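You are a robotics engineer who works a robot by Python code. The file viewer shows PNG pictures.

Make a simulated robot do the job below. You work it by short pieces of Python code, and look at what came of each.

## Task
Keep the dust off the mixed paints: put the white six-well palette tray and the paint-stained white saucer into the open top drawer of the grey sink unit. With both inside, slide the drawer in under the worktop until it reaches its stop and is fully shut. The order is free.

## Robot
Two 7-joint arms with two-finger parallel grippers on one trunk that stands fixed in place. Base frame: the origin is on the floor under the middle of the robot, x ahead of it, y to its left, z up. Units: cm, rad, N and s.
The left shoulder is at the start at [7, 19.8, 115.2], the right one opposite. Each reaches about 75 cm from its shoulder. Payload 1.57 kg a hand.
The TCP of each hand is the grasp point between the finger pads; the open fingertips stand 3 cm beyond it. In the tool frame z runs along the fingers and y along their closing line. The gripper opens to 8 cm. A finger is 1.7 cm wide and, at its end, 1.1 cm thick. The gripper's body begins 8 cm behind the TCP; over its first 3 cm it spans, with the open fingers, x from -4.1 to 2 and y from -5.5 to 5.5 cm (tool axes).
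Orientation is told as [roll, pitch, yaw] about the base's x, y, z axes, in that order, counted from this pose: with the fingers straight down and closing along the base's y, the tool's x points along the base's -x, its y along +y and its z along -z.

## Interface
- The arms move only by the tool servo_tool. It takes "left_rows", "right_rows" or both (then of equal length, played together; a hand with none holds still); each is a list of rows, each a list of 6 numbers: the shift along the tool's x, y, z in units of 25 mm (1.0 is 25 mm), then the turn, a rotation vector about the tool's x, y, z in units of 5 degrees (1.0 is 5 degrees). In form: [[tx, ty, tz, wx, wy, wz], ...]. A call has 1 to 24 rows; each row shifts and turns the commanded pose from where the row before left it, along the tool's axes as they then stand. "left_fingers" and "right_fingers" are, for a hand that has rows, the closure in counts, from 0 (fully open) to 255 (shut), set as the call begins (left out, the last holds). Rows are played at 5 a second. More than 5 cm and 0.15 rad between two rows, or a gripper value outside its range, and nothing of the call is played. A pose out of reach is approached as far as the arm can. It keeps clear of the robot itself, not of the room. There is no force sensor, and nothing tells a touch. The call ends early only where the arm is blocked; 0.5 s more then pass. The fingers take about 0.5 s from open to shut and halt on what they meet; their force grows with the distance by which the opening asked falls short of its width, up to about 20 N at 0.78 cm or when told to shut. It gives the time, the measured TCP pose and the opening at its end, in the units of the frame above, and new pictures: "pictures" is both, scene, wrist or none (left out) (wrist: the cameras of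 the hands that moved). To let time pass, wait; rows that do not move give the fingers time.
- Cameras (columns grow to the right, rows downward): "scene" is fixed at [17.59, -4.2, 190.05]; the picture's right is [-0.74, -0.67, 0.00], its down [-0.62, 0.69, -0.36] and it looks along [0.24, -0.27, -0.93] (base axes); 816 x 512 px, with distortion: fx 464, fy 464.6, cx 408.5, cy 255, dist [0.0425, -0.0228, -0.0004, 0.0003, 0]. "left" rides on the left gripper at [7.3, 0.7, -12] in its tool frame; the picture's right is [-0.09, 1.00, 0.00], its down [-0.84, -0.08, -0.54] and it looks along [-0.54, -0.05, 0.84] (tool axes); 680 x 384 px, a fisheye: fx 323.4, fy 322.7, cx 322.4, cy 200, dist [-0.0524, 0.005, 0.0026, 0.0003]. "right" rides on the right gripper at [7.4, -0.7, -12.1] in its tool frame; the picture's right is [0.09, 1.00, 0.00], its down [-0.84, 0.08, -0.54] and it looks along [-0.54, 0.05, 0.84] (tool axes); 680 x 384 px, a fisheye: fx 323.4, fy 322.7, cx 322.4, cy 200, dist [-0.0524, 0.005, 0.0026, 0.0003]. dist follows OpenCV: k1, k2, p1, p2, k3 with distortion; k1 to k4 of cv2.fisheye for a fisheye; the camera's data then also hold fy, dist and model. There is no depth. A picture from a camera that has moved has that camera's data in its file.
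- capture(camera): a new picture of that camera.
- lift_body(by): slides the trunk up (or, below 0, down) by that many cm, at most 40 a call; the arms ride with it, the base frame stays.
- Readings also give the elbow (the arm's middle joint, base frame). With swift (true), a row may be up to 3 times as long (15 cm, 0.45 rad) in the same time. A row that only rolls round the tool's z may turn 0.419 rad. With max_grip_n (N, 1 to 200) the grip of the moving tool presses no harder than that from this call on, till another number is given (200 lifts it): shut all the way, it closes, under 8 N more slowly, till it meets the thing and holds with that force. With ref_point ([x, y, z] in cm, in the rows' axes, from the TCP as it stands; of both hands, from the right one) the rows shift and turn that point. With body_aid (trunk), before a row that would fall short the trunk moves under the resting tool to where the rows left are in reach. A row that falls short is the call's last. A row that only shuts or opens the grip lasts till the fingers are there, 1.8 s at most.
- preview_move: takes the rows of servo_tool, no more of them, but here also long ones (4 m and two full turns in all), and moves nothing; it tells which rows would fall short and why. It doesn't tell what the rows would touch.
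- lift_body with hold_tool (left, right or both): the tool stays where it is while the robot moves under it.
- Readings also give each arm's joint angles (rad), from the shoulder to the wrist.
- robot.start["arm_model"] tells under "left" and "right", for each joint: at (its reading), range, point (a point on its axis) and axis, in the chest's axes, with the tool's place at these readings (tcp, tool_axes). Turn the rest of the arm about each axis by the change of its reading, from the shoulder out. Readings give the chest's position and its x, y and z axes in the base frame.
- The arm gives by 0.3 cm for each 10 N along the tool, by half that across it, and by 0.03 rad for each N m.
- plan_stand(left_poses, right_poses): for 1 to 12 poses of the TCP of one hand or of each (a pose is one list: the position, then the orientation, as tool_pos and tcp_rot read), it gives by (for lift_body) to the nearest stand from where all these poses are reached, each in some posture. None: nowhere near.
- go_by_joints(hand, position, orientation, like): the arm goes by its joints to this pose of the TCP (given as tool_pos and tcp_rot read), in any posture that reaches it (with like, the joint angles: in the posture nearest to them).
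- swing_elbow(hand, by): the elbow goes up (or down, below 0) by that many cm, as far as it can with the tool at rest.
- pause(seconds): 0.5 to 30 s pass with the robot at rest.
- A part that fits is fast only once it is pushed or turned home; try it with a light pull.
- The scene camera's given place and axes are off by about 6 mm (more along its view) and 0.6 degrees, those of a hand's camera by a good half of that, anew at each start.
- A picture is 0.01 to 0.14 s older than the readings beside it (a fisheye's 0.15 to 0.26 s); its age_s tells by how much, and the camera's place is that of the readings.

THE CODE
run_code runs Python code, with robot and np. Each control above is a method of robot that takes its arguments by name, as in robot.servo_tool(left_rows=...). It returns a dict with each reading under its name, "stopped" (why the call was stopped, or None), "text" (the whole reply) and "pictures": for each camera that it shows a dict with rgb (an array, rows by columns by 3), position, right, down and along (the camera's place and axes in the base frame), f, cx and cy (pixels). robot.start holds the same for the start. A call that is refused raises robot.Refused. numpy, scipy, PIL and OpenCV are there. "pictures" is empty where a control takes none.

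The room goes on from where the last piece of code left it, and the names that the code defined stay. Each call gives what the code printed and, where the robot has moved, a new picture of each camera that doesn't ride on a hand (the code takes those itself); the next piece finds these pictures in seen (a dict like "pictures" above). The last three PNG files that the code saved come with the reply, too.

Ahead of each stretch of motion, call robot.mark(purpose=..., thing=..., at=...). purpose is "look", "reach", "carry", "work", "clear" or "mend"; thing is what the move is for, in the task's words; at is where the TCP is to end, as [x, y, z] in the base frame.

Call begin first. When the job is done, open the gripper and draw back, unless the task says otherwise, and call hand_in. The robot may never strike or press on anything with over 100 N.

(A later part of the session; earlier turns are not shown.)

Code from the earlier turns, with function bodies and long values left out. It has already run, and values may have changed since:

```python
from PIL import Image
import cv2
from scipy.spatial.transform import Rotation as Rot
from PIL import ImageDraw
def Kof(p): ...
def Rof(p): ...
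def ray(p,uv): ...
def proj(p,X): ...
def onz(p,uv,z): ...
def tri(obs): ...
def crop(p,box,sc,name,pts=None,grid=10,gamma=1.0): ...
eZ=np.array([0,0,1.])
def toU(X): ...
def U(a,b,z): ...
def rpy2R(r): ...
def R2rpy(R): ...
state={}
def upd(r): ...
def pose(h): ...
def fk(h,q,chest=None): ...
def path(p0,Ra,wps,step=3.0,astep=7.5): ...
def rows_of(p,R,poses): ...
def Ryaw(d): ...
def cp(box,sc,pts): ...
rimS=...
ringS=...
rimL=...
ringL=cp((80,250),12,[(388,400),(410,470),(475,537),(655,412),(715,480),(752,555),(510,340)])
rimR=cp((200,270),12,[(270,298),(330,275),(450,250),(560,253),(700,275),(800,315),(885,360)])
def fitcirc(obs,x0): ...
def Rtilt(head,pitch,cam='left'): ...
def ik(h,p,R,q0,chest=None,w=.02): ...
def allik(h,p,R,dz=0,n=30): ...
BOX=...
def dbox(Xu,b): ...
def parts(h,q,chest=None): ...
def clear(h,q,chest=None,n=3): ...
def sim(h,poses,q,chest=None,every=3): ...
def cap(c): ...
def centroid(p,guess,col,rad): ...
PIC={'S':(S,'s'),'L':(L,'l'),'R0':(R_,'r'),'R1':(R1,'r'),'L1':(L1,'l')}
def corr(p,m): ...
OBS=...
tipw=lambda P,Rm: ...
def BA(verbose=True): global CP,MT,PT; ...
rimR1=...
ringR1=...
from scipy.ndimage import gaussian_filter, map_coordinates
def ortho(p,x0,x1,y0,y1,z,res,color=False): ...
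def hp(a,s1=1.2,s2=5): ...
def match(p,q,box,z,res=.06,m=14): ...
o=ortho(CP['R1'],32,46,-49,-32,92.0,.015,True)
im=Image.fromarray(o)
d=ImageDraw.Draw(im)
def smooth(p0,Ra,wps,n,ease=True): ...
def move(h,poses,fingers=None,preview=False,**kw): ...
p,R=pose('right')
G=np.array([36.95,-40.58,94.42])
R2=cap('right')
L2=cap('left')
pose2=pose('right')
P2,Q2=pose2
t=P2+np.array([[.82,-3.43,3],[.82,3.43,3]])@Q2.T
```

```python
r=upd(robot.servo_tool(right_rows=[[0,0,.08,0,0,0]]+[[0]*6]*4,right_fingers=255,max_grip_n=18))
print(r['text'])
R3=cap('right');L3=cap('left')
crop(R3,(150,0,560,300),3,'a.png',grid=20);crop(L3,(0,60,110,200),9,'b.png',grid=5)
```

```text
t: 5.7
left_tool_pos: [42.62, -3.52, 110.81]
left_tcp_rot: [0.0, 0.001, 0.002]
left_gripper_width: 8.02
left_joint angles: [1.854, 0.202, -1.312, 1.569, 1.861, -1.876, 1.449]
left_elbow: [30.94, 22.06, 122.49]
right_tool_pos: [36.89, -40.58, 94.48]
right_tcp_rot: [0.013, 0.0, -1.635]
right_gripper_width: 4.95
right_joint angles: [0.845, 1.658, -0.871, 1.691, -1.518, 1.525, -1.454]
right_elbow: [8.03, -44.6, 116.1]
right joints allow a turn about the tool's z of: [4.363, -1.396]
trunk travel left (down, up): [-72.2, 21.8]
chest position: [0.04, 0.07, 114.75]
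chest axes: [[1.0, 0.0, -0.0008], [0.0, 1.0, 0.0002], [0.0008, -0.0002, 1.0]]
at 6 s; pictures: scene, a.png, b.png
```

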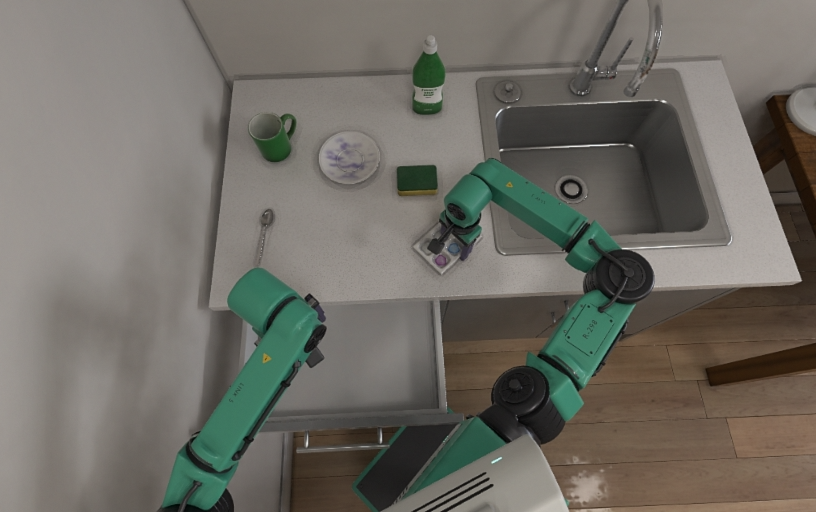

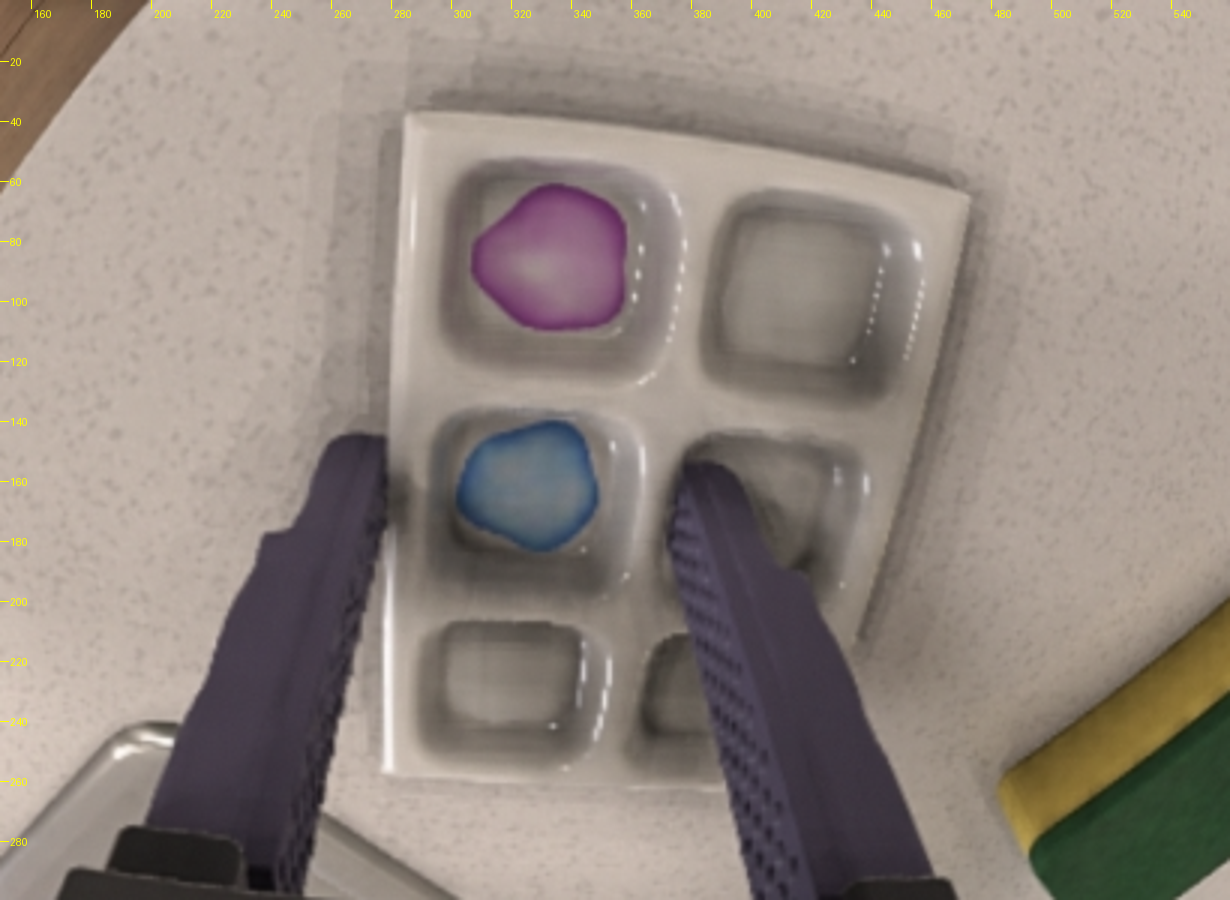

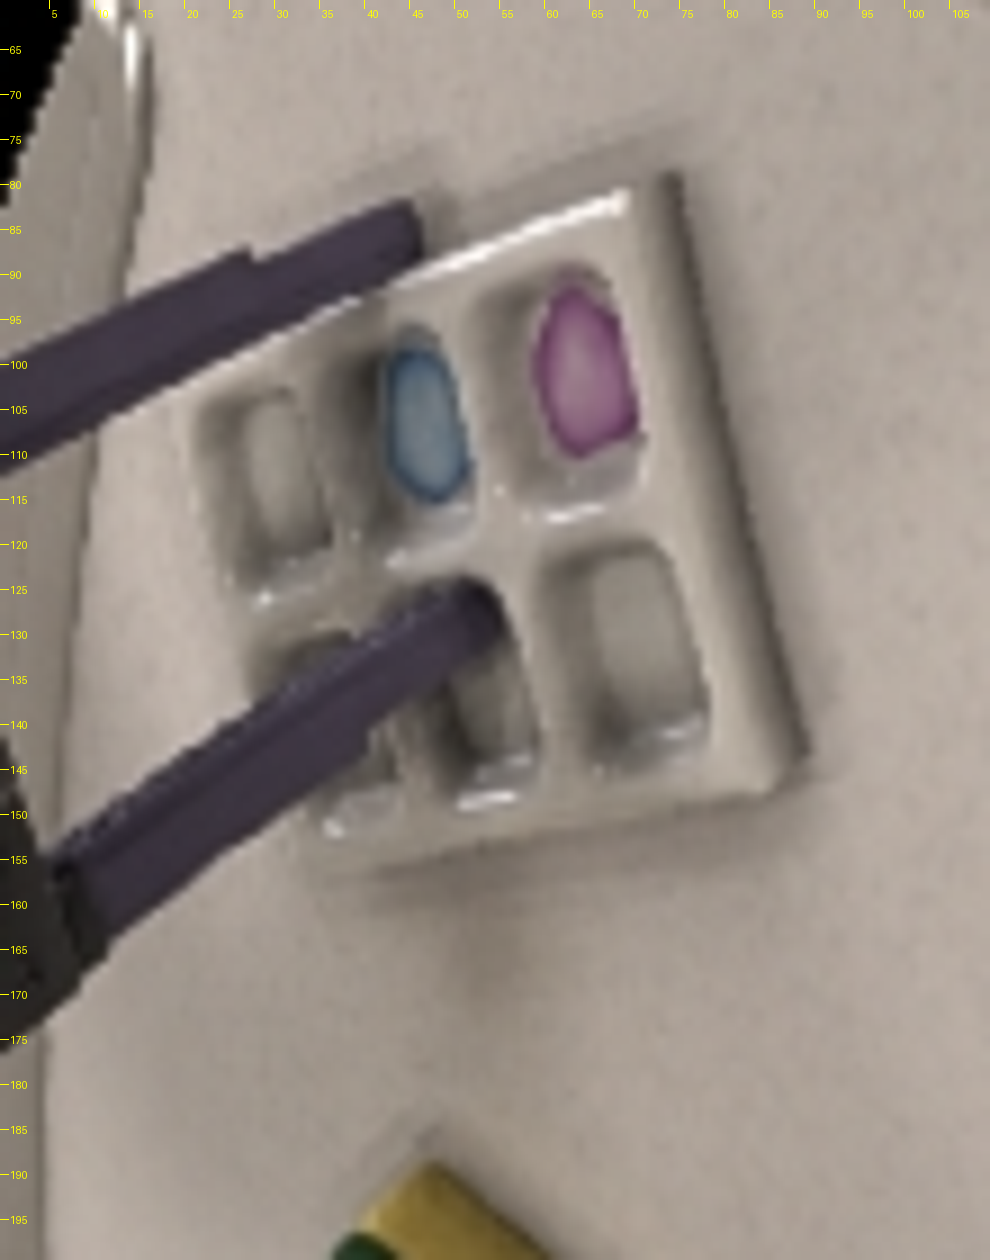

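```python
pose3=pose('right')
PP=U(32,8.2,79.4)
robot.mark(purpose="carry",thing="white six-well palette tray into the open top drawer",at=[float(x) for x in PP])
p,R=pose('right')
move('right',smooth(p,R,[(p+[0,0,4],R)],5))
R4=cap('right');L4=cap('left');pose4=pose('right')
crop(R4,(150,0,560,300),3,'a.png',grid=20);crop(L4,(0,60,110,200),9,'b.png',grid=5)
for n,g,c,rad in[('purple',(335,85),'p',34),('blue',(326,160),'b',30)]: print(n,centroid(R3,g,c,rad),centroid(R4,g,c,rad))
```

```text
stopped None t 7.0 pos [ 36.93 -40.56  97.96] U [54.79 -2.57 97.96] err [ 0.04  0.02 -0.52] rot err deg [ 0.17  0.85 -0.06] w 4.95 
  q [0.894, 1.639, -0.791, 1.672, -1.518, 1.669, -1.452] elbU [ 37.75 -25.73 116.29] chest [0.3, -0.26, 114.76]
purple (334.6205691888207, 86.2321063394683) (335.21178778573864, 86.30092118730809)
blue (326.37252975215637, 161.45146850092806) (326.9830065359477, 161.45849673202613)
at 7 s; pictures: scene, a.png, b.png
```

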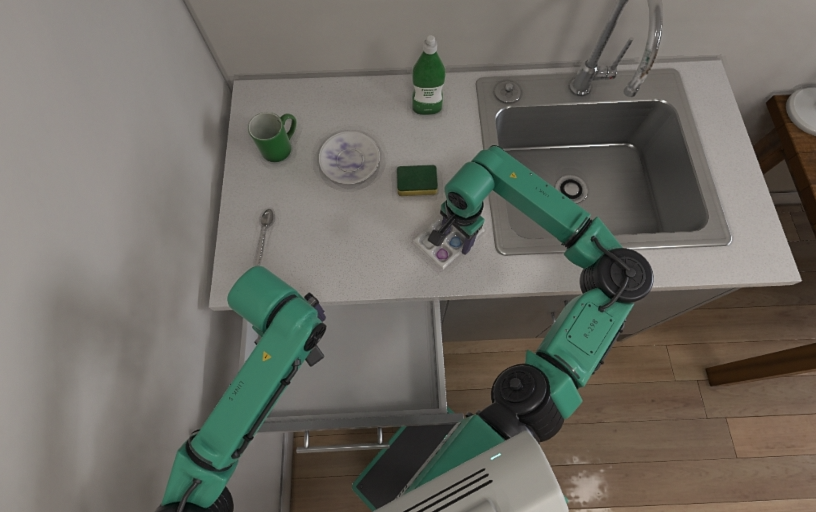

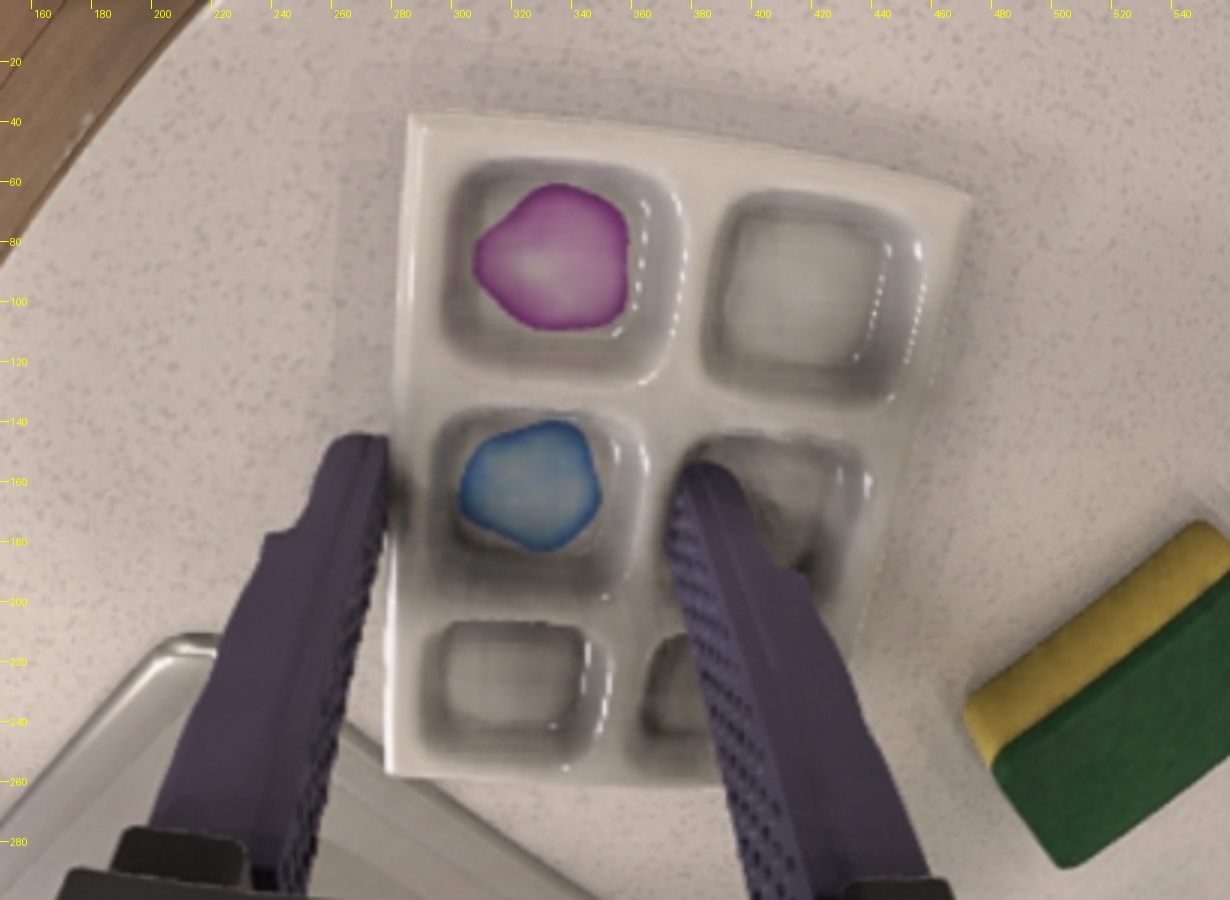

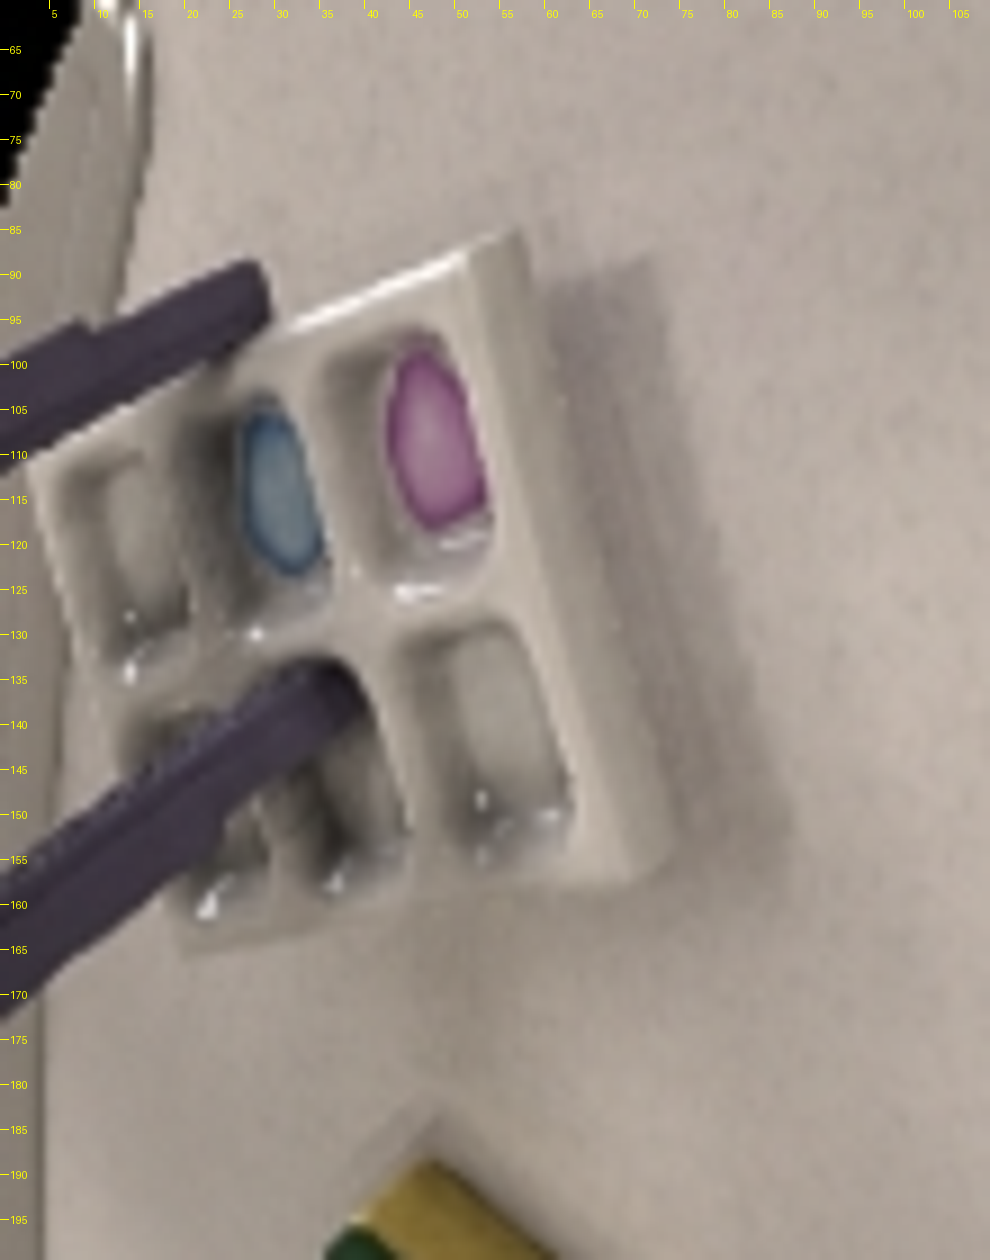

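```python
def spline(p0,Ra,wps,n,rad=3.0):
    """like smooth, with rounded corners"""
    P=[np.array(p0,float)]+[np.array(w[0],float) for w in wps];Q=[Ra]+[w[1] for w in wps]
    fine=[(P[0],Q[0])]+path(P[0],Q[0],list(zip(P[1:],Q[1:])),step=.1,astep=.25)
    X=np.array([f[0] for f in fine]);V=np.array([Rot.from_matrix(f[1]@Ra.T).as_rotvec() for f in fine])
    Y=np.c_[X,V];k=int(rad*10)
    Yp=np.r_[2*Y[0]-Y[1:k+1][::-1],Y,2*Y[-1]-Y[-k-1:-1][::-1]]
    ker=np.hanning(2*k+1);ker/=ker.sum()
    Y=np.stack([np.convolve(Yp[:,j],ker,'valid') for j in range(6)],1)
    kk=min(.3,3/n);g=np.linspace(0,1,1001);v=np.minimum(1,np.minimum(g,1-g)/kk)+.08;s=np.cumsum(v);s=(s-s[0])/(s[-1]-s[0])
    t=np.interp(np.arange(1,n+1)/n,g,s)*(len(Y)-1)
    Z=np.stack([np.interp(t,np.arange(len(Y)),Y[:,j]) for j in range(6)],1)
    return [(z[:3],Rot.from_rotvec(z[3:]).as_matrix()@Ra) for z in Z]
p,R=pose('right')
PP=U(32,9.5,79.4)
robot.mark(purpose="carry",thing="white six-well palette tray into the open top drawer",at=[float(x) for x in PP])
ps=spline(p,R,[(U(32,9.5,98.5),Ryaw(-45)),(U(32,9.5,81.5),Ryaw(-45))],22,rad=7)
for a,b in ps: print(toU(a),round(np.degrees(R2rpy(b)[2])),end=' | ')
t=move('right',ps,preview=True);print(t)
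if 'every row' in t:
    move('right',ps)
    R5=cap('right');L5=cap('left');pose5=pose('right')
    Image.fromarray(R5['rgb']).resize((1360,768),Image.LANCZOS).save('r.png')
    Image.fromarray(L5['rgb']).resize((1360,768),Image.LANCZOS).save('l.png')
```

```text
[54.34 -2.33 97.97] -93 | [53.27 -1.76 98.  ] -90 | [51.6  -0.88 98.04] -87 | [49.64  0.16 98.08] -83 | [47.67  1.2  98.13] -79 | [45.7   2.25 98.18] -74 | [43.74  3.29 98.22] -70 | [41.77  4.33 98.27] -66 | [39.8   5.37 98.32] -62 | [37.83  6.41 98.36] -57 | [35.89  7.44 98.38] -53 | [34.15  8.36 98.17] -50 | [32.89  9.03 97.4 ] -47 | [32.22  9.38 95.94] -45 | [32.02  9.49 93.95] -45 | [32.    9.5  91.74] -45 | [32.    9.5  89.52] -45 | [32.    9.5  87.29] -45 | [32.    9.5  85.06] -45 | [32.    9.5  83.19] -45 | [32.   9.5 82. ] -45 | [32.   9.5 81.5] -45 | every row is in reach
stopped None t 11.9 pos [ 29.55 -15.76  81.36] U [32.04  9.75 81.36] err [ 0.21  0.15 -0.14] rot err deg [ 0.04 -0.2  -0.09] w 4.94 
  q [0.723, 1.129, -1.107, 2.194, -2.033, 1.503, -1.358] elbU [ 40.89 -17.52 105.67] chest [0.25, -0.18, 114.44]
at 12 s; pictures: scene, r.png, l.png
```

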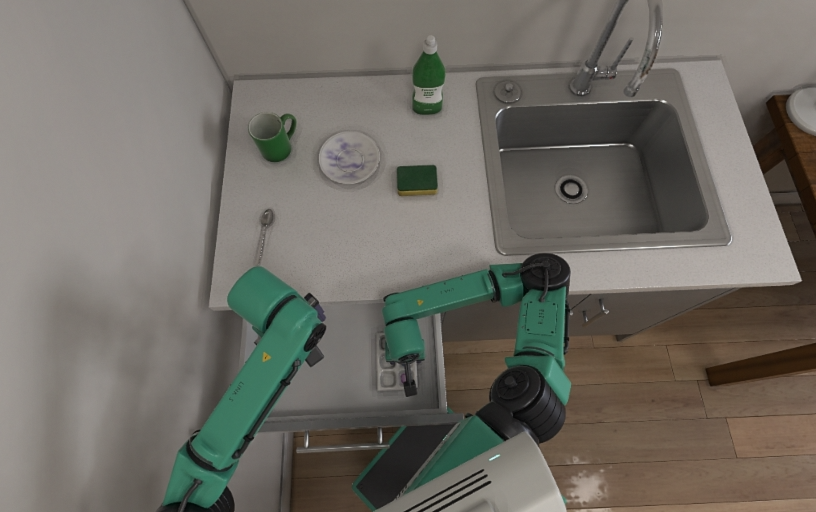

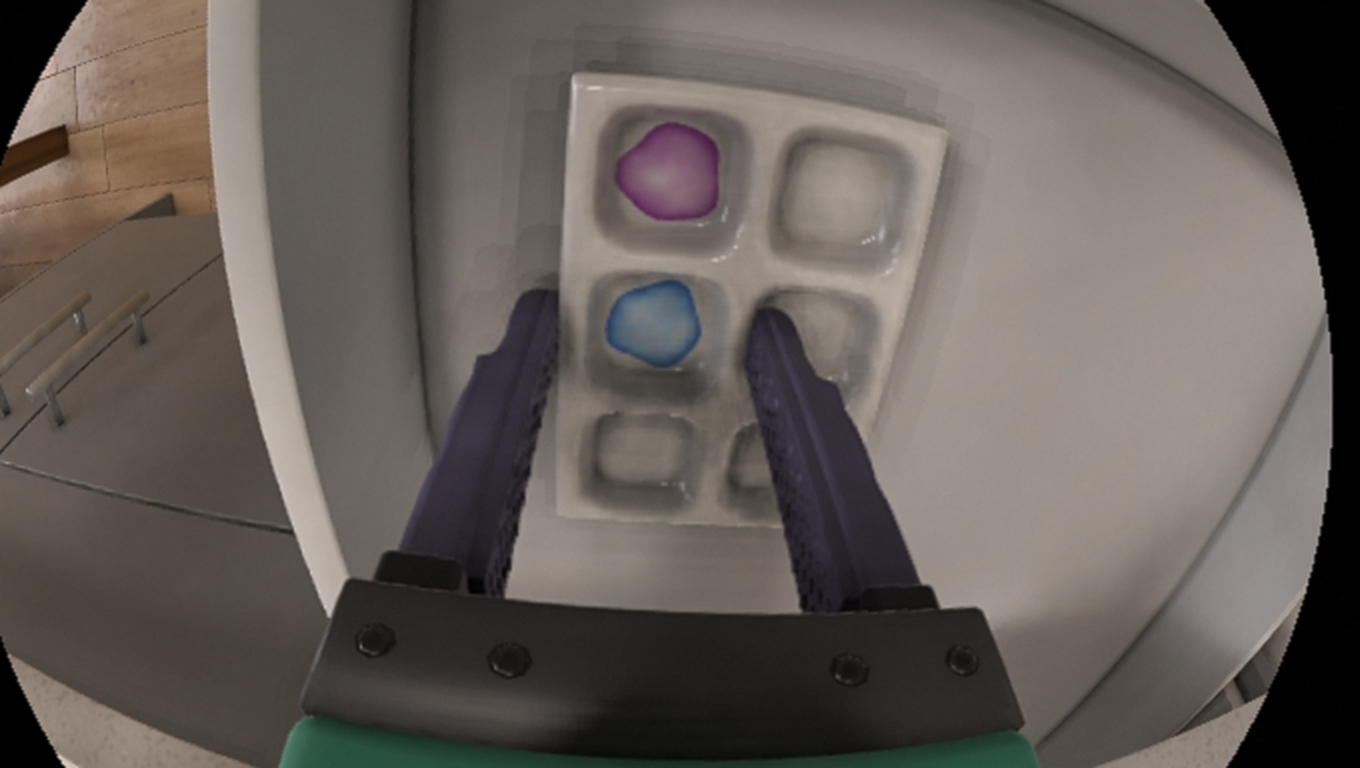

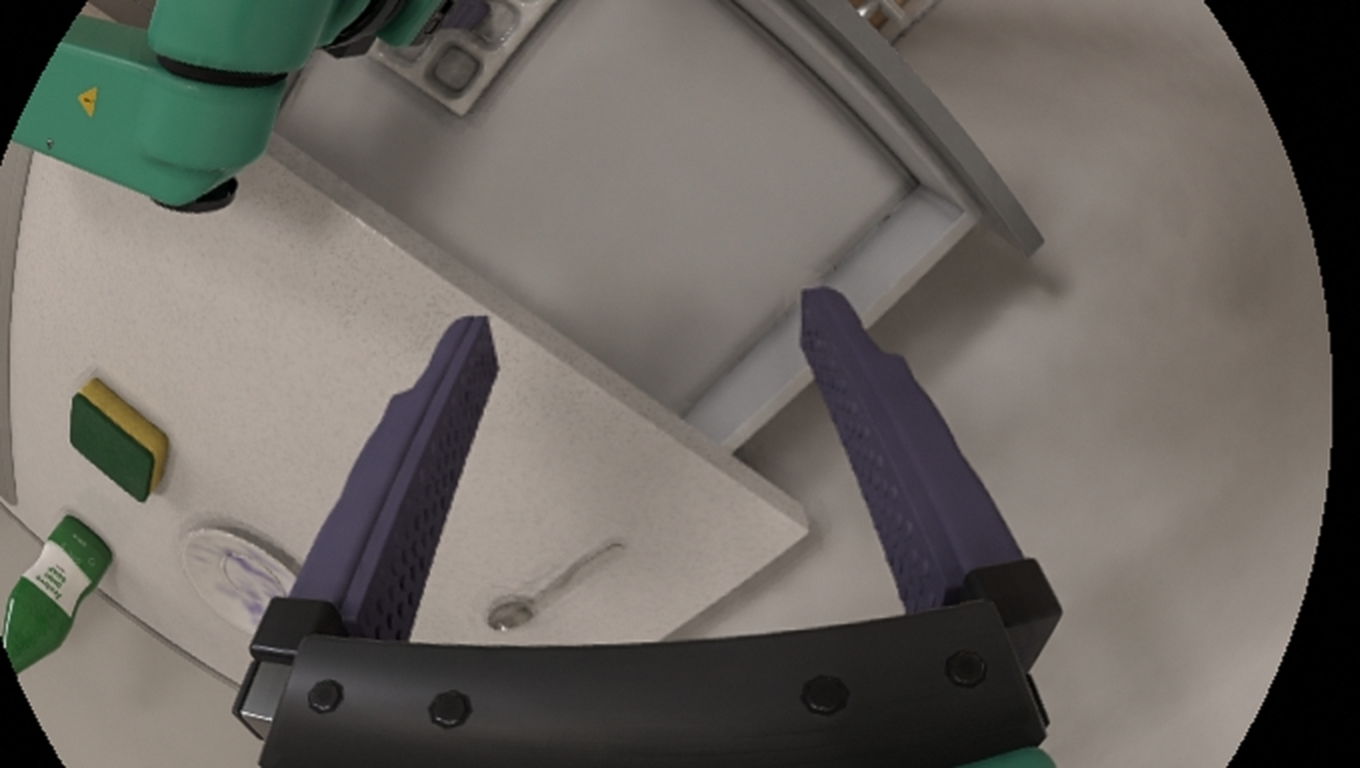

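```python
C5=corr(R5,MT['r']);CL5=corr(L5,MT['l'])
for z in (74.8,75.2,75.6,76):
    print(z,'left wall foot: R5',toU(onz(C5,[(660,166),(611,259),(575,311),(525,368)],z))[:,1],'L',toU(onz(CL5,[(459.5,91.5),(415,135),(342,207)],z))[:,1],
     '| front foot R5',toU(onz(C5,[(520,2),(580,32),(636,68)],z))[:,0],'L',toU(onz(CL5,[(459.5,91.5),(420,49),(368,2)],z))[:,0],
     '| right foot R5',toU(onz(C5,[(207,20),(206,100),(214,210)],z))[:,1],'L',toU(onz(CP['L'],[(137,62),(170,3)],z))[:,1])
crop(R5,(490,0,680,384),4,'a.png',gamma=.8)
crop(R5,(0,0,240,384),4,'b.png',gamma=.7)
crop(L5,(110,0,300,110),7,'c.png')
```

```text
74.8 left wall foot: R5 [48.94 48.22 48.42 48.95] L [46.41 46.3  46.43] | front foot R5 [20.48 20.48 20.41] L [20.56 20.51 20.54] | right foot R5 [2.03 1.98 1.95] L [1.97 1.88]
75.2 left wall foot: R5 [48.09 47.38 47.58 48.1 ] L [46.22 46.11 46.24] | front foot R5 [20.57 20.57 20.5 ] L [20.61 20.56 20.59] | right foot R5 [2.17 2.13 2.09] L [2.15 2.05]
75.6 left wall foot: R5 [47.24 46.54 46.74 47.25] L [46.02 45.91 46.04] | front foot R5 [20.66 20.66 20.59] L [20.67 20.62 20.65] | right foot R5 [2.31 2.27 2.24] L [2.33 2.23]
76 left wall foot: R5 [46.38 45.71 45.9  46.4 ] L [45.82 45.72 45.85] | front foot R5 [20.75 20.74 20.68] L [20.72 20.67 20.7 ] | right foot R5 [2.46 2.41 2.38] L [2.5  2.41]
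at 12 s; pictures: a.png, b.png, c.png
```

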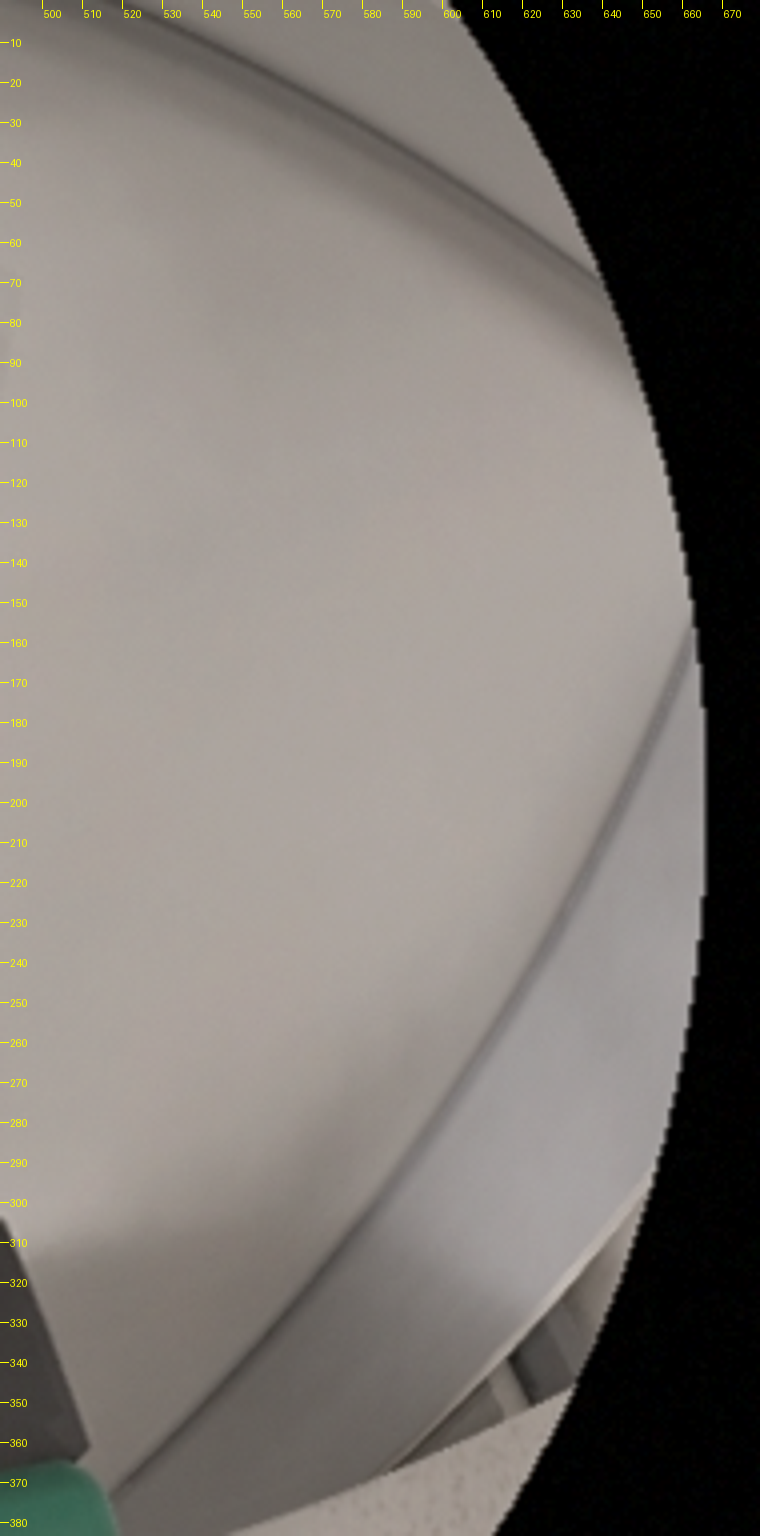

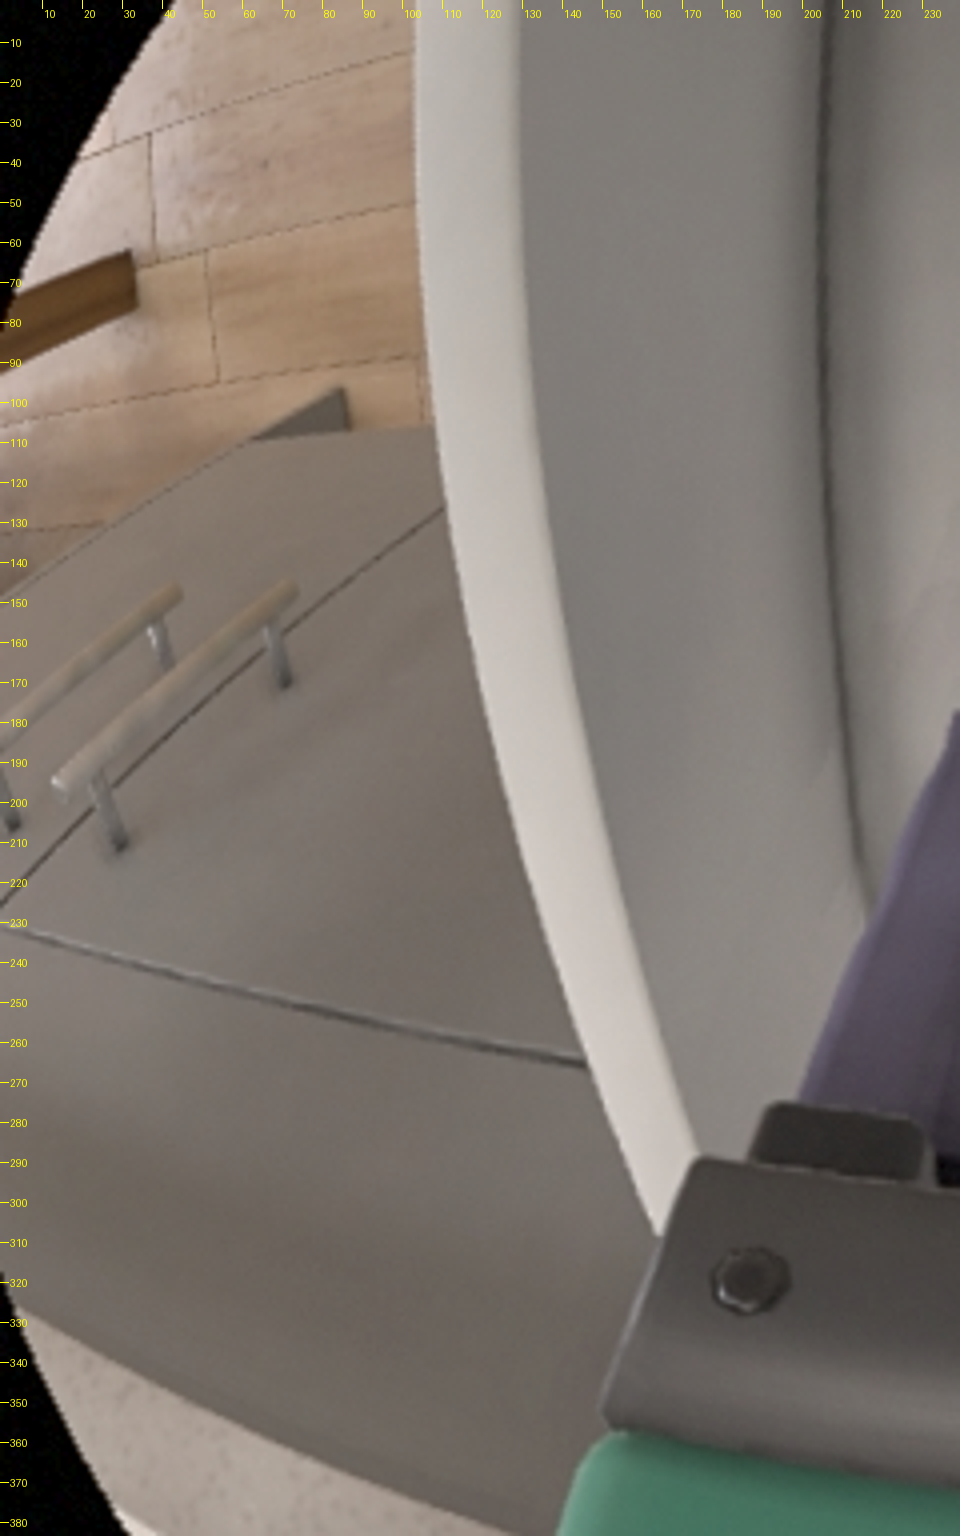

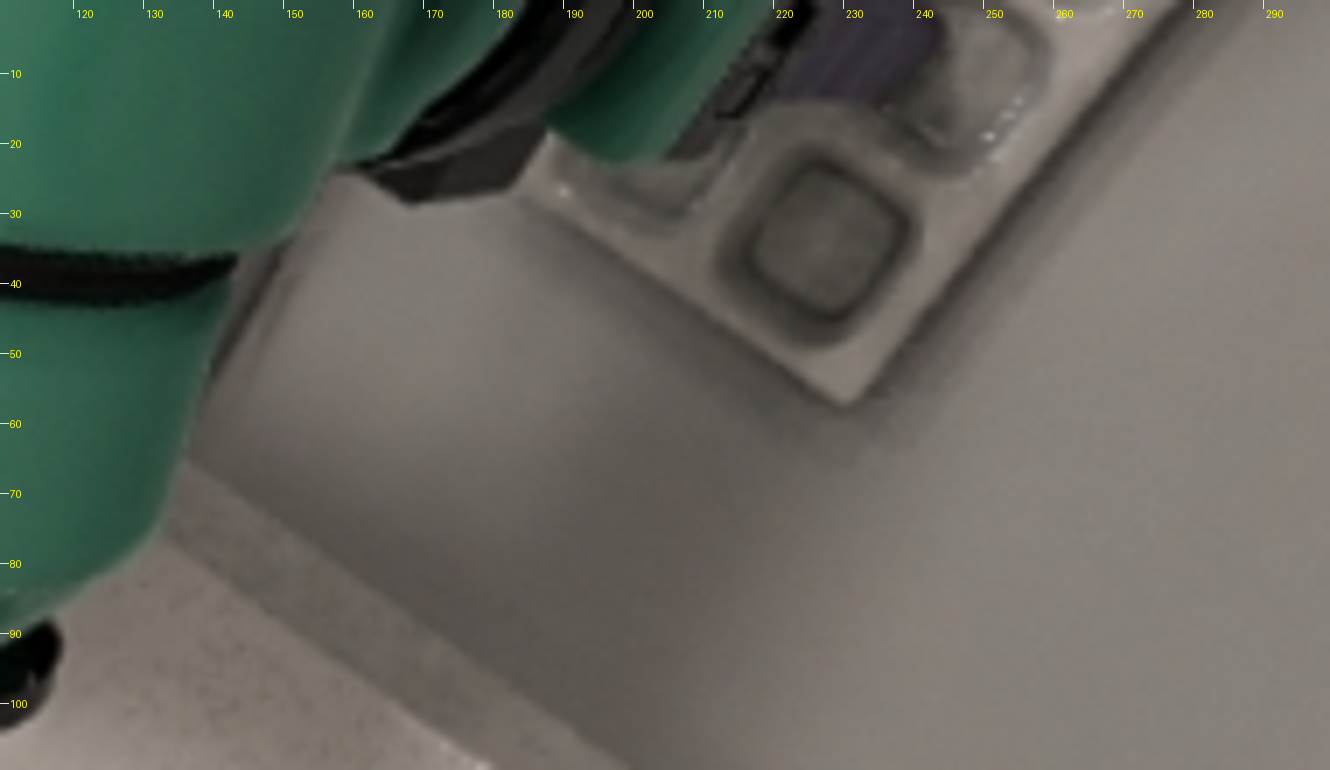

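```python
p,R=pose('right')
move('right',smooth(p,R,[(p+[0,0,-1.75],R)],4))
R6=cap('right');L6=cap('left');pose6=pose('right')
crop(R6,(150,0,560,300),3,'a.png',grid=20);crop(L6,(110,0,300,110),7,'c.png')
for n,g,c,rad in[('purple',(335,85),'p',34),('blue',(326,160),'b',30)]: print(n,centroid(R5,g,c,rad),centroid(R6,g,c,rad))
```

```text
stopped None t 12.9 pos [ 29.51 -15.83  80.12] U [32.06  9.67 80.12] err [-0.04 -0.07  0.51] rot err deg [ 0.32 -0.32 -0.06] w 4.94 
  q [0.7, 1.126, -1.122, 2.171, -2.061, 1.463, -1.37] elbU [ 40.69 -17.73 105.41] chest [0.22, -0.04, 114.6]
purple (335.16487546912316, 86.19208461276014) (335.27028410545176, 86.20126269089667)
blue (327.04165307232194, 161.36628602501358) (327.11598915989157, 161.37875338753386)
at 13 s; pictures: scene, a.png, c.png
```

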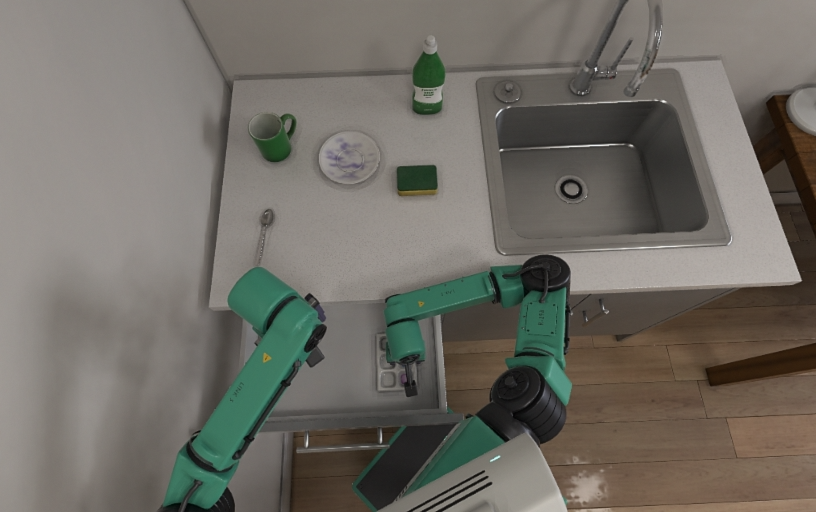

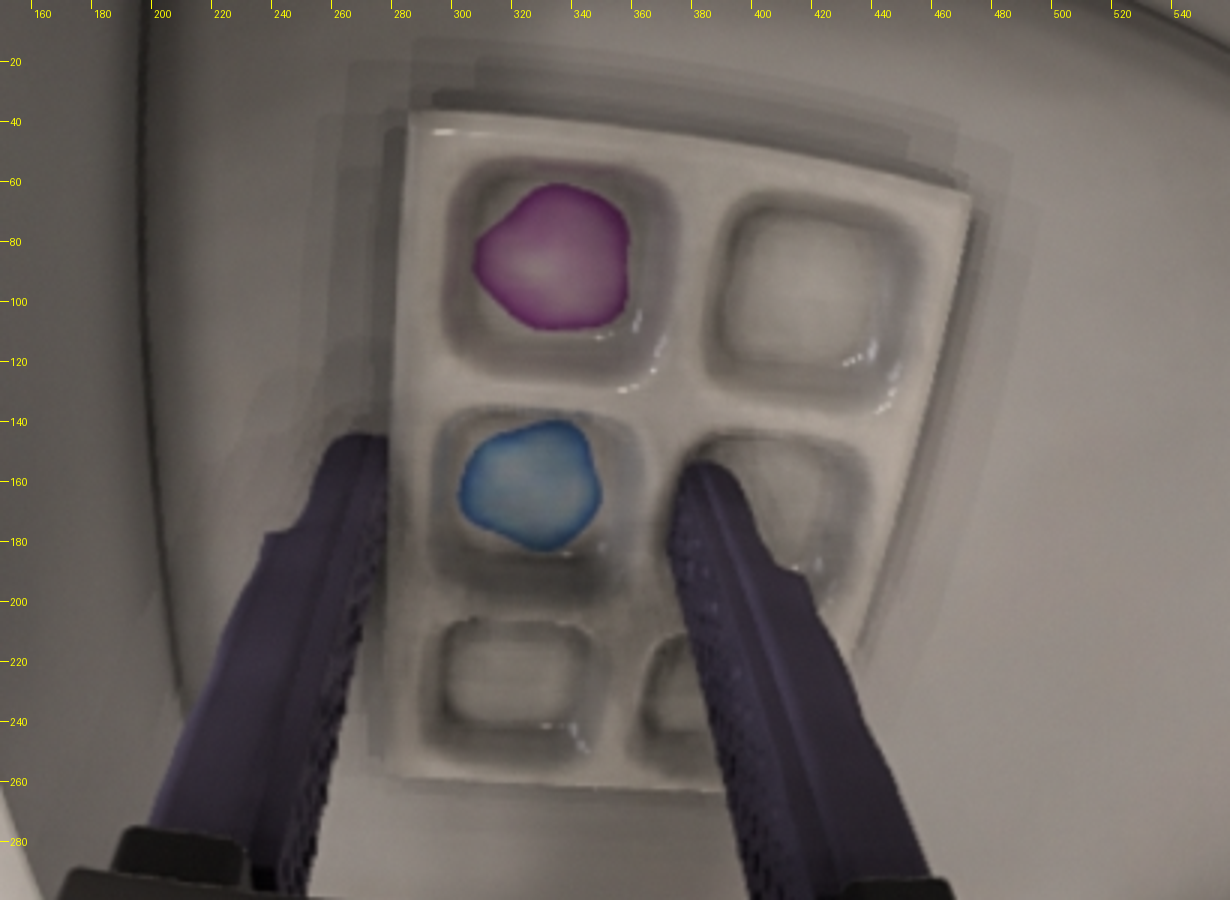

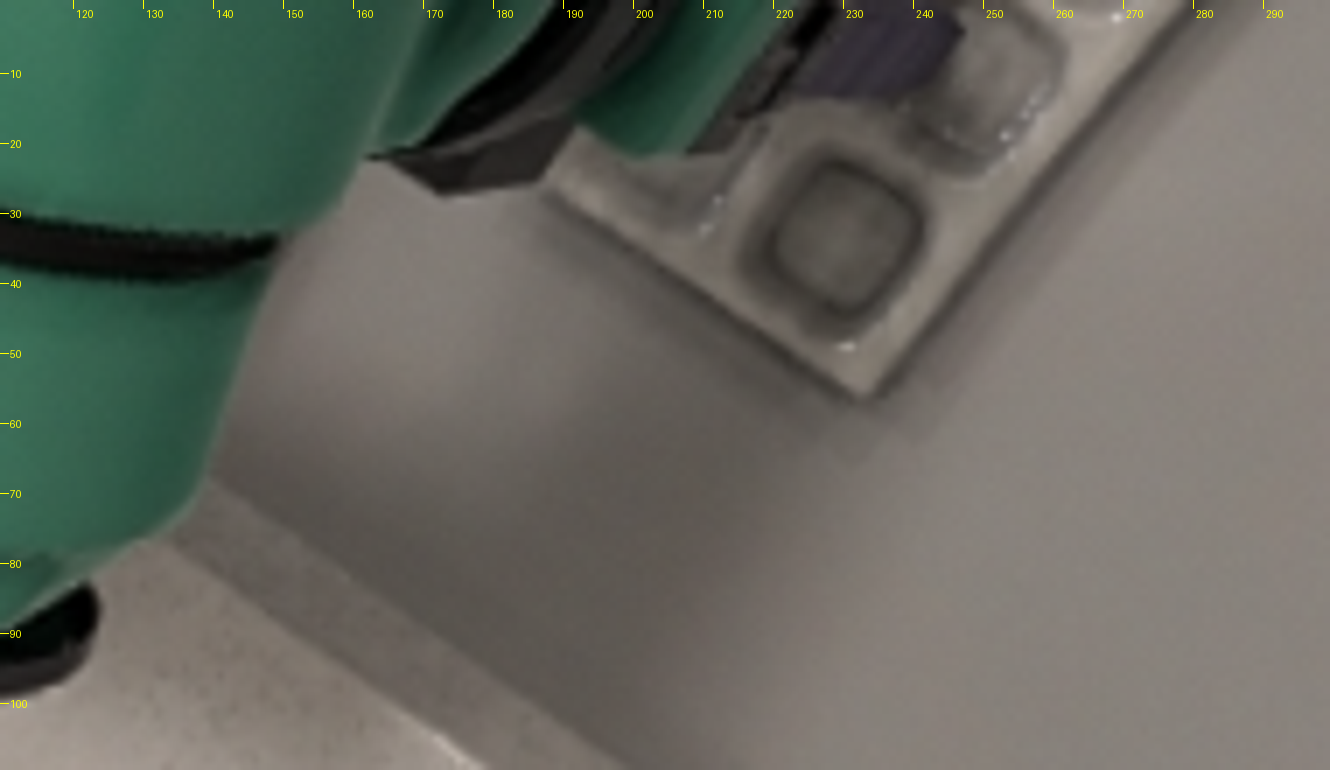

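```python
ZC=90.6;ZF=76.15
BOX['top'][1][2]=ZC;BOX['floor'][1][2]=ZF;BOX['front'][1][2]=86.5
BOX['palette']=([25.3,7,ZF],[38.7,16.4,ZF+1.3]);BOX['sponge']=([68.8,0,ZC],[75.5,9.8,94.1])
C6=corr(R6,MT['r']);P6,Q6=pose6
def intool(p,uv,P,Q,axis,val):
    o=Q.T@(p['position']-P);d=Q.T@ray(p,uv);return o+d*(val-o[axis])/d[axis]
print('plate',intool(C6,(174,289),P6,Q6,2,-8),intool(C6,(490,303),P6,Q6,2,-8),'green',intool(C6,(146,365),P6,Q6,0,2),intool(C6,(514,372),P6,Q6,0,2))
print('finger step',[intool(C6,uv,P6,Q6,0,.85) for uv in[(278,144.5),(262,147),(249,175),(238,177),(200,274)]])
print(fitcirc([(CP['S'],rimS),(CP['L'],rimL),(CP['R0'],rimR),(CP['R1'],rimR1)],[71,-42,92,7]))
print(fitcirc([(CP['S'],ringS),(CP['L'],ringL),(CP['R1'],ringR1)],[71,-42,91,3]))
def parts(h,q,chest=None):
    p,R,P,Ax,_=fk(h,q,chest)
    a5=Ax[4]; fe=P[4]+a5*((P[5]-P[4])@a5); o=(P[5]-fe);o/=np.linalg.norm(o)
    return {'upper':(P[1],P[3],5),'elbow':(P[3],P[3],6),'fore1':(P[3],P[4],4),'fore':(P[4],fe,3.3),'wrist':(fe,P[5]+o*.5,3.4),'neck':(P[5],p-R[:,2]*14,3.4),'cam':(p+R@[7.6,0,-12.8],p+R@[7.6,0,-12.8],2.2),'body':(p+R@[-1,-2.2,-10],p+R@[-1,2.2,-10],2.8),
      'fing':(p+R@[0,0,2],p+R@[0,0,-8],0)}
S6=cap('scene');CS=corr(S6,MT['s'])
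q=np.array(state['right_joint angles'])
im=crop(S6,(350,230,600,430),5,None);d=ImageDraw.Draw(im)
for k,(a,b,r) in parts('right',q).items():
    for X in (a,b):
        u,v=proj(CS,X);rr=r*464/((X-CS['position'])@CS['along'])*5;u=(u-350+.5)*5;v=(v-230+.5)*5
        d.ellipse([u-rr,v-rr,u+rr,v+rr],outline=(255,0,0))
im.save('a.png')
im=crop(L6,(0,0,260,140),5,None);d=ImageDraw.Draw(im);CL=corr(L6,MT['l'])
for k,(a,b,r) in parts('right',q).items():
    if k in('fore','wrist','neck'):
      for X in (a,b):
        v_=X-CL['position'];v_/=np.linalg.norm(v_);e1=np.cross(v_,eZ);e1/=np.linalg.norm(e1);e2=np.cross(v_,e1);t=np.linspace(0,6.3,50)[:,None]
        uv=proj(CL,X+r*(np.cos(t)*e1+np.sin(t)*e2));d.line([tuple(x) for x in (uv+.5)*5],fill=(255,0,0))
im.save('b.png')
SC=np.array([70.85,-41.1,0])
def sau_pose(c,head,th,s_tip,z_tip,w):
    """TCP pose with the lower finger's inner tip at radius s_tip, height z_tip"""
    R=Rtilt(head,th);h=np.array([np.cos(np.radians(head)),np.sin(np.radians(head)),0]);n=R[:,1]*np.sign(R[2,1])
    T=np.array([c[0],c[1],z_tip])-h*s_tip
    return T+n*w/2-R[:,2]*3,R
pre=sau_pose(SC,-30,24,10,93.3,1.9);gr=sau_pose(SC,-30,24,5.7,91.8,1.9)
p,R=pose('right')
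ps=spline(p,R,[(U(32,9.6,97),Ryaw(-45)),(pre[0]+[-2,1,4],pre[1]),pre],24,rad=4)
print(move('right',ps,preview=True))
q=sim('right',ps,q,every=2)
for hd,A in[(45,32),(40,33.5)]:
    pl_=sau_pose(U(A,36.5,0),hd,24,5.7,91.8-ZC+ZF,1.9)
    W=[gr,(gr[0]+[0,0,4],gr[1]),(np.r_[pl_[0][:2],gr[0][2]+3],pl_[1]),pl_]
    print(move('right',[ps[6],ps[14],ps[-1]]+W,preview=True))
    sim('right',path(*pre,W,step=4,astep=10),q,every=3)
```

```text
plate [ 1.72 -3.81 -8.  ] [ 1.71  4.09 -8.  ] green [  2.    -3.66 -10.28] [  2.     3.76 -10.29]
finger step [array([ 0.85, -2.47,  2.75]), array([ 0.85, -3.24,  2.31]), array([ 0.85, -3.31, -0.71]), array([ 0.85, -3.74, -0.94]), array([ 0.85, -3.67, -6.6 ])]
(array([ 70.87, -41.14,  92.95,   7.49]), np.float64(0.7092248197394331))
(array([ 70.93, -41.05,  91.62,   3.3 ]), np.float64(0.5167039596800423))
every row is in reach
0 [32.06  9.67 80.78] [ 0.71  1.13 -1.12  2.17 -2.05  1.47 -1.37] e0.0 elb [ 40.72 -17.67 105.66] [(1.3, 'fing', 'palette'), (2.6, 'fing', 'floor')]
2 [32.04  9.65 84.72] [ 0.77  1.16 -1.06  2.23 -1.95  1.56 -1.36] e0.0 elb [ 41.14 -17.72 106.81] [(5.3, 'fing', 'palette'), (6.6, 'fing', 'floor')]
4 [32.02  9.63 90.38] [ 0.88  1.16 -0.97  2.28 -1.8   1.7  -1.33] e0.0 elb [ 41.75 -17.26 108.19] [(8.2, 'fing', 'wallR'), (10.9, 'fing', 'palette')]
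6 [32.2   9.65 95.83] [ 1.    1.13 -0.88  2.28 -1.65  1.84 -1.29] e0.0 elb [ 42.41 -16.19 109.36] [(11.6, 'fing', 'top'), (12.0, 'fing', 'wallR')]
8 [36.04 10.52 97.29] [ 1.01  1.24 -0.82  2.27 -1.69  1.75 -1.27] e0.0 elb [ 41.9  -18.44 110.89] [(8.5, 'fing', 'top'), (12.2, 'fing', 'cab')]
10 [40.89 11.62 97.64] [ 0.98  1.35 -0.79  2.26 -1.79  1.59 -1.21] e0.0 elb [ 40.97 -20.8  112.19] [(5.5, 'fing', 'top'), (9.0, 'fing', 'cab')]
12 [45.75 12.73 97.99] [ 0.96  1.41 -0.79  2.23 -1.93  1.45 -1.09] e0.0 elb [ 40.36 -21.99 112.86] [(5.6, 'fing', 'top'), (8.2, 'fing', 'cab')]
14 [50.6  13.83 98.34] [ 0.94  1.41 -0.8   2.19 -2.11  1.34 -0.93] e0.0 elb [ 40.3  -22.07 112.74] [(6.2, 'fing', 'top'), (8.8, 'fing', 'cab')]
16 [55.45 14.94 98.69] [ 0.91  1.36 -0.81  2.12 -2.34  1.28 -0.73] e0.0 elb [ 40.73 -21.15 111.82] [(6.8, 'fing', 'top'), (9.4, 'fing', 'cab')]
18 [60.31 16.04 99.04] [ 0.9   1.26 -0.82  2.02 -2.6   1.27 -0.54] e0.0 elb [ 41.4  -19.31 110.22] [(7.4, 'fing', 'top'), (9.3, 'body', 'top')]
20 [64.91 17.12 98.81] [ 0.89  1.14 -0.84  1.88 -2.84  1.26 -0.36] e0.0 elb [ 41.97 -16.74 108.33] [(7.4, 'fing', 'top'), (7.6, 'body', 'top')]
22 [66.93 17.74 95.94] [ 1.25  1.12 -1.34  1.74 -2.84  1.15 -0.16] e0.0 elb [ 43.04 -15.03 111.08] [(4.5, 'fing', 'top'), (4.6, 'body', 'top')]
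23 [67.23 17.84 95.39] [ 1.29  1.11 -1.41  1.72 -2.84  1.14 -0.13] e0.0 elb [ 43.17 -14.68 111.39] [(4.0, 'body', 'top'), (4.0, 'fing', 'top')]
every row is in reach
0 [69.3  18.4  94.64] [ 1.3   1.06 -1.42  1.6  -2.84  1.07 -0.14] e0.0 elb [ 43.38 -13.54 111.14] [(3.2, 'fing', 'top'), (3.3, 'body', 'top')]
3 [67.8  19.81 97.8 ] [ 1.35  1.13 -1.4   1.68 -2.75  1.   -0.26] e0.0 elb [ 43.22 -14.92 112.23] [(6.4, 'fing', 'top'), (6.5, 'body', 'top')]
6 [57.06 22.4  97.52] [ 1.33  1.29 -1.43  2.04 -2.72  0.85 -0.32] e0.0 elb [ 42.01 -18.72 112.75] [(6.1, 'fing', 'top'), (6.2, 'body', 'top')]
9 [46.32 24.99 97.25] [ 1.33  1.34 -1.47  2.25 -2.67  0.68 -0.45] e0.0 elb [ 41.5  -19.87 112.89] [(5.8, 'fing', 'top'), (5.9, 'body', 'top')]
12 [35.58 27.58 96.98] [ 1.35  1.26 -1.54  2.32 -2.56  0.51 -0.65] e0.0 elb [ 42.26 -18.06 112.54] [(8.8, 'body', 'top'), (9.3, 'fing', 'top')]
15 [32.   28.45 89.91] [ 1.07  1.13 -1.49  2.24 -2.84  0.41 -0.6 ] e0.0 elb [ 42.26 -16.   108.53] [(7.6, 'body', 'top'), (7.8, 'cam', 'front')]
18 [32.   28.45 79.44] [ 0.4   0.94 -1.06  1.9  -2.84  0.19 -1.02] e0.0 elb [ 37.66 -16.69  99.78] [(1.5, 'cam', 'wallF'), (1.7, 'body', 'palette')]
every row is in reach
0 [69.3  18.4  94.64] [ 1.3   1.06 -1.42  1.6  -2.84  1.07 -0.14] e0.0 elb [ 43.38 -13.54 111.14] [(3.2, 'fing', 'top'), (3.3, 'body', 'top')]
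3 [67.52 19.9  97.79] [ 1.35  1.13 -1.4   1.69 -2.75  1.01 -0.26] e0.0 elb [ 43.21 -14.94 112.23] [(6.4, 'body', 'top'), (6.4, 'fing', 'top')]
6 [55.95 22.76 97.49] [ 1.33  1.28 -1.43  2.07 -2.73  0.88 -0.31] e0.0 elb [ 42.07 -18.56 112.69] [(6.1, 'body', 'top'), (6.1, 'fing', 'top')]
9 [44.37 25.62 97.19] [ 1.32  1.31 -1.47  2.28 -2.7   0.72 -0.42] e0.0 elb [ 41.81 -19.16 112.67] [(5.8, 'fing', 'top'), (6.2, 'body', 'top')]
12 [32.8  28.48 96.89] [ 1.34  1.18 -1.53  2.36 -2.62  0.59 -0.58] e0.0 elb [ 42.82 -16.29 112.05] [(10.5, 'body', 'top'), (11.7, 'fing', 'top')]
15 [32.8  28.48 86.42] [ 0.45  1.03 -0.97  2.15 -2.84  0.44 -0.88] e0.0 elb [ 38.8  -17.77 102.03] [(4.8, 'cam', 'front'), (5.9, 'fore1', 'top')]
17 [32.8  28.48 79.44] [ 0.2   0.87 -0.84  1.91 -2.84  0.25 -1.12] e0.0 elb [ 35.25 -17.73  97.66] [(1.3, 'cam', 'wallF'), (1.7, 'body', 'palette')]
at 13 s; pictures: scene, a.png, b.png
```

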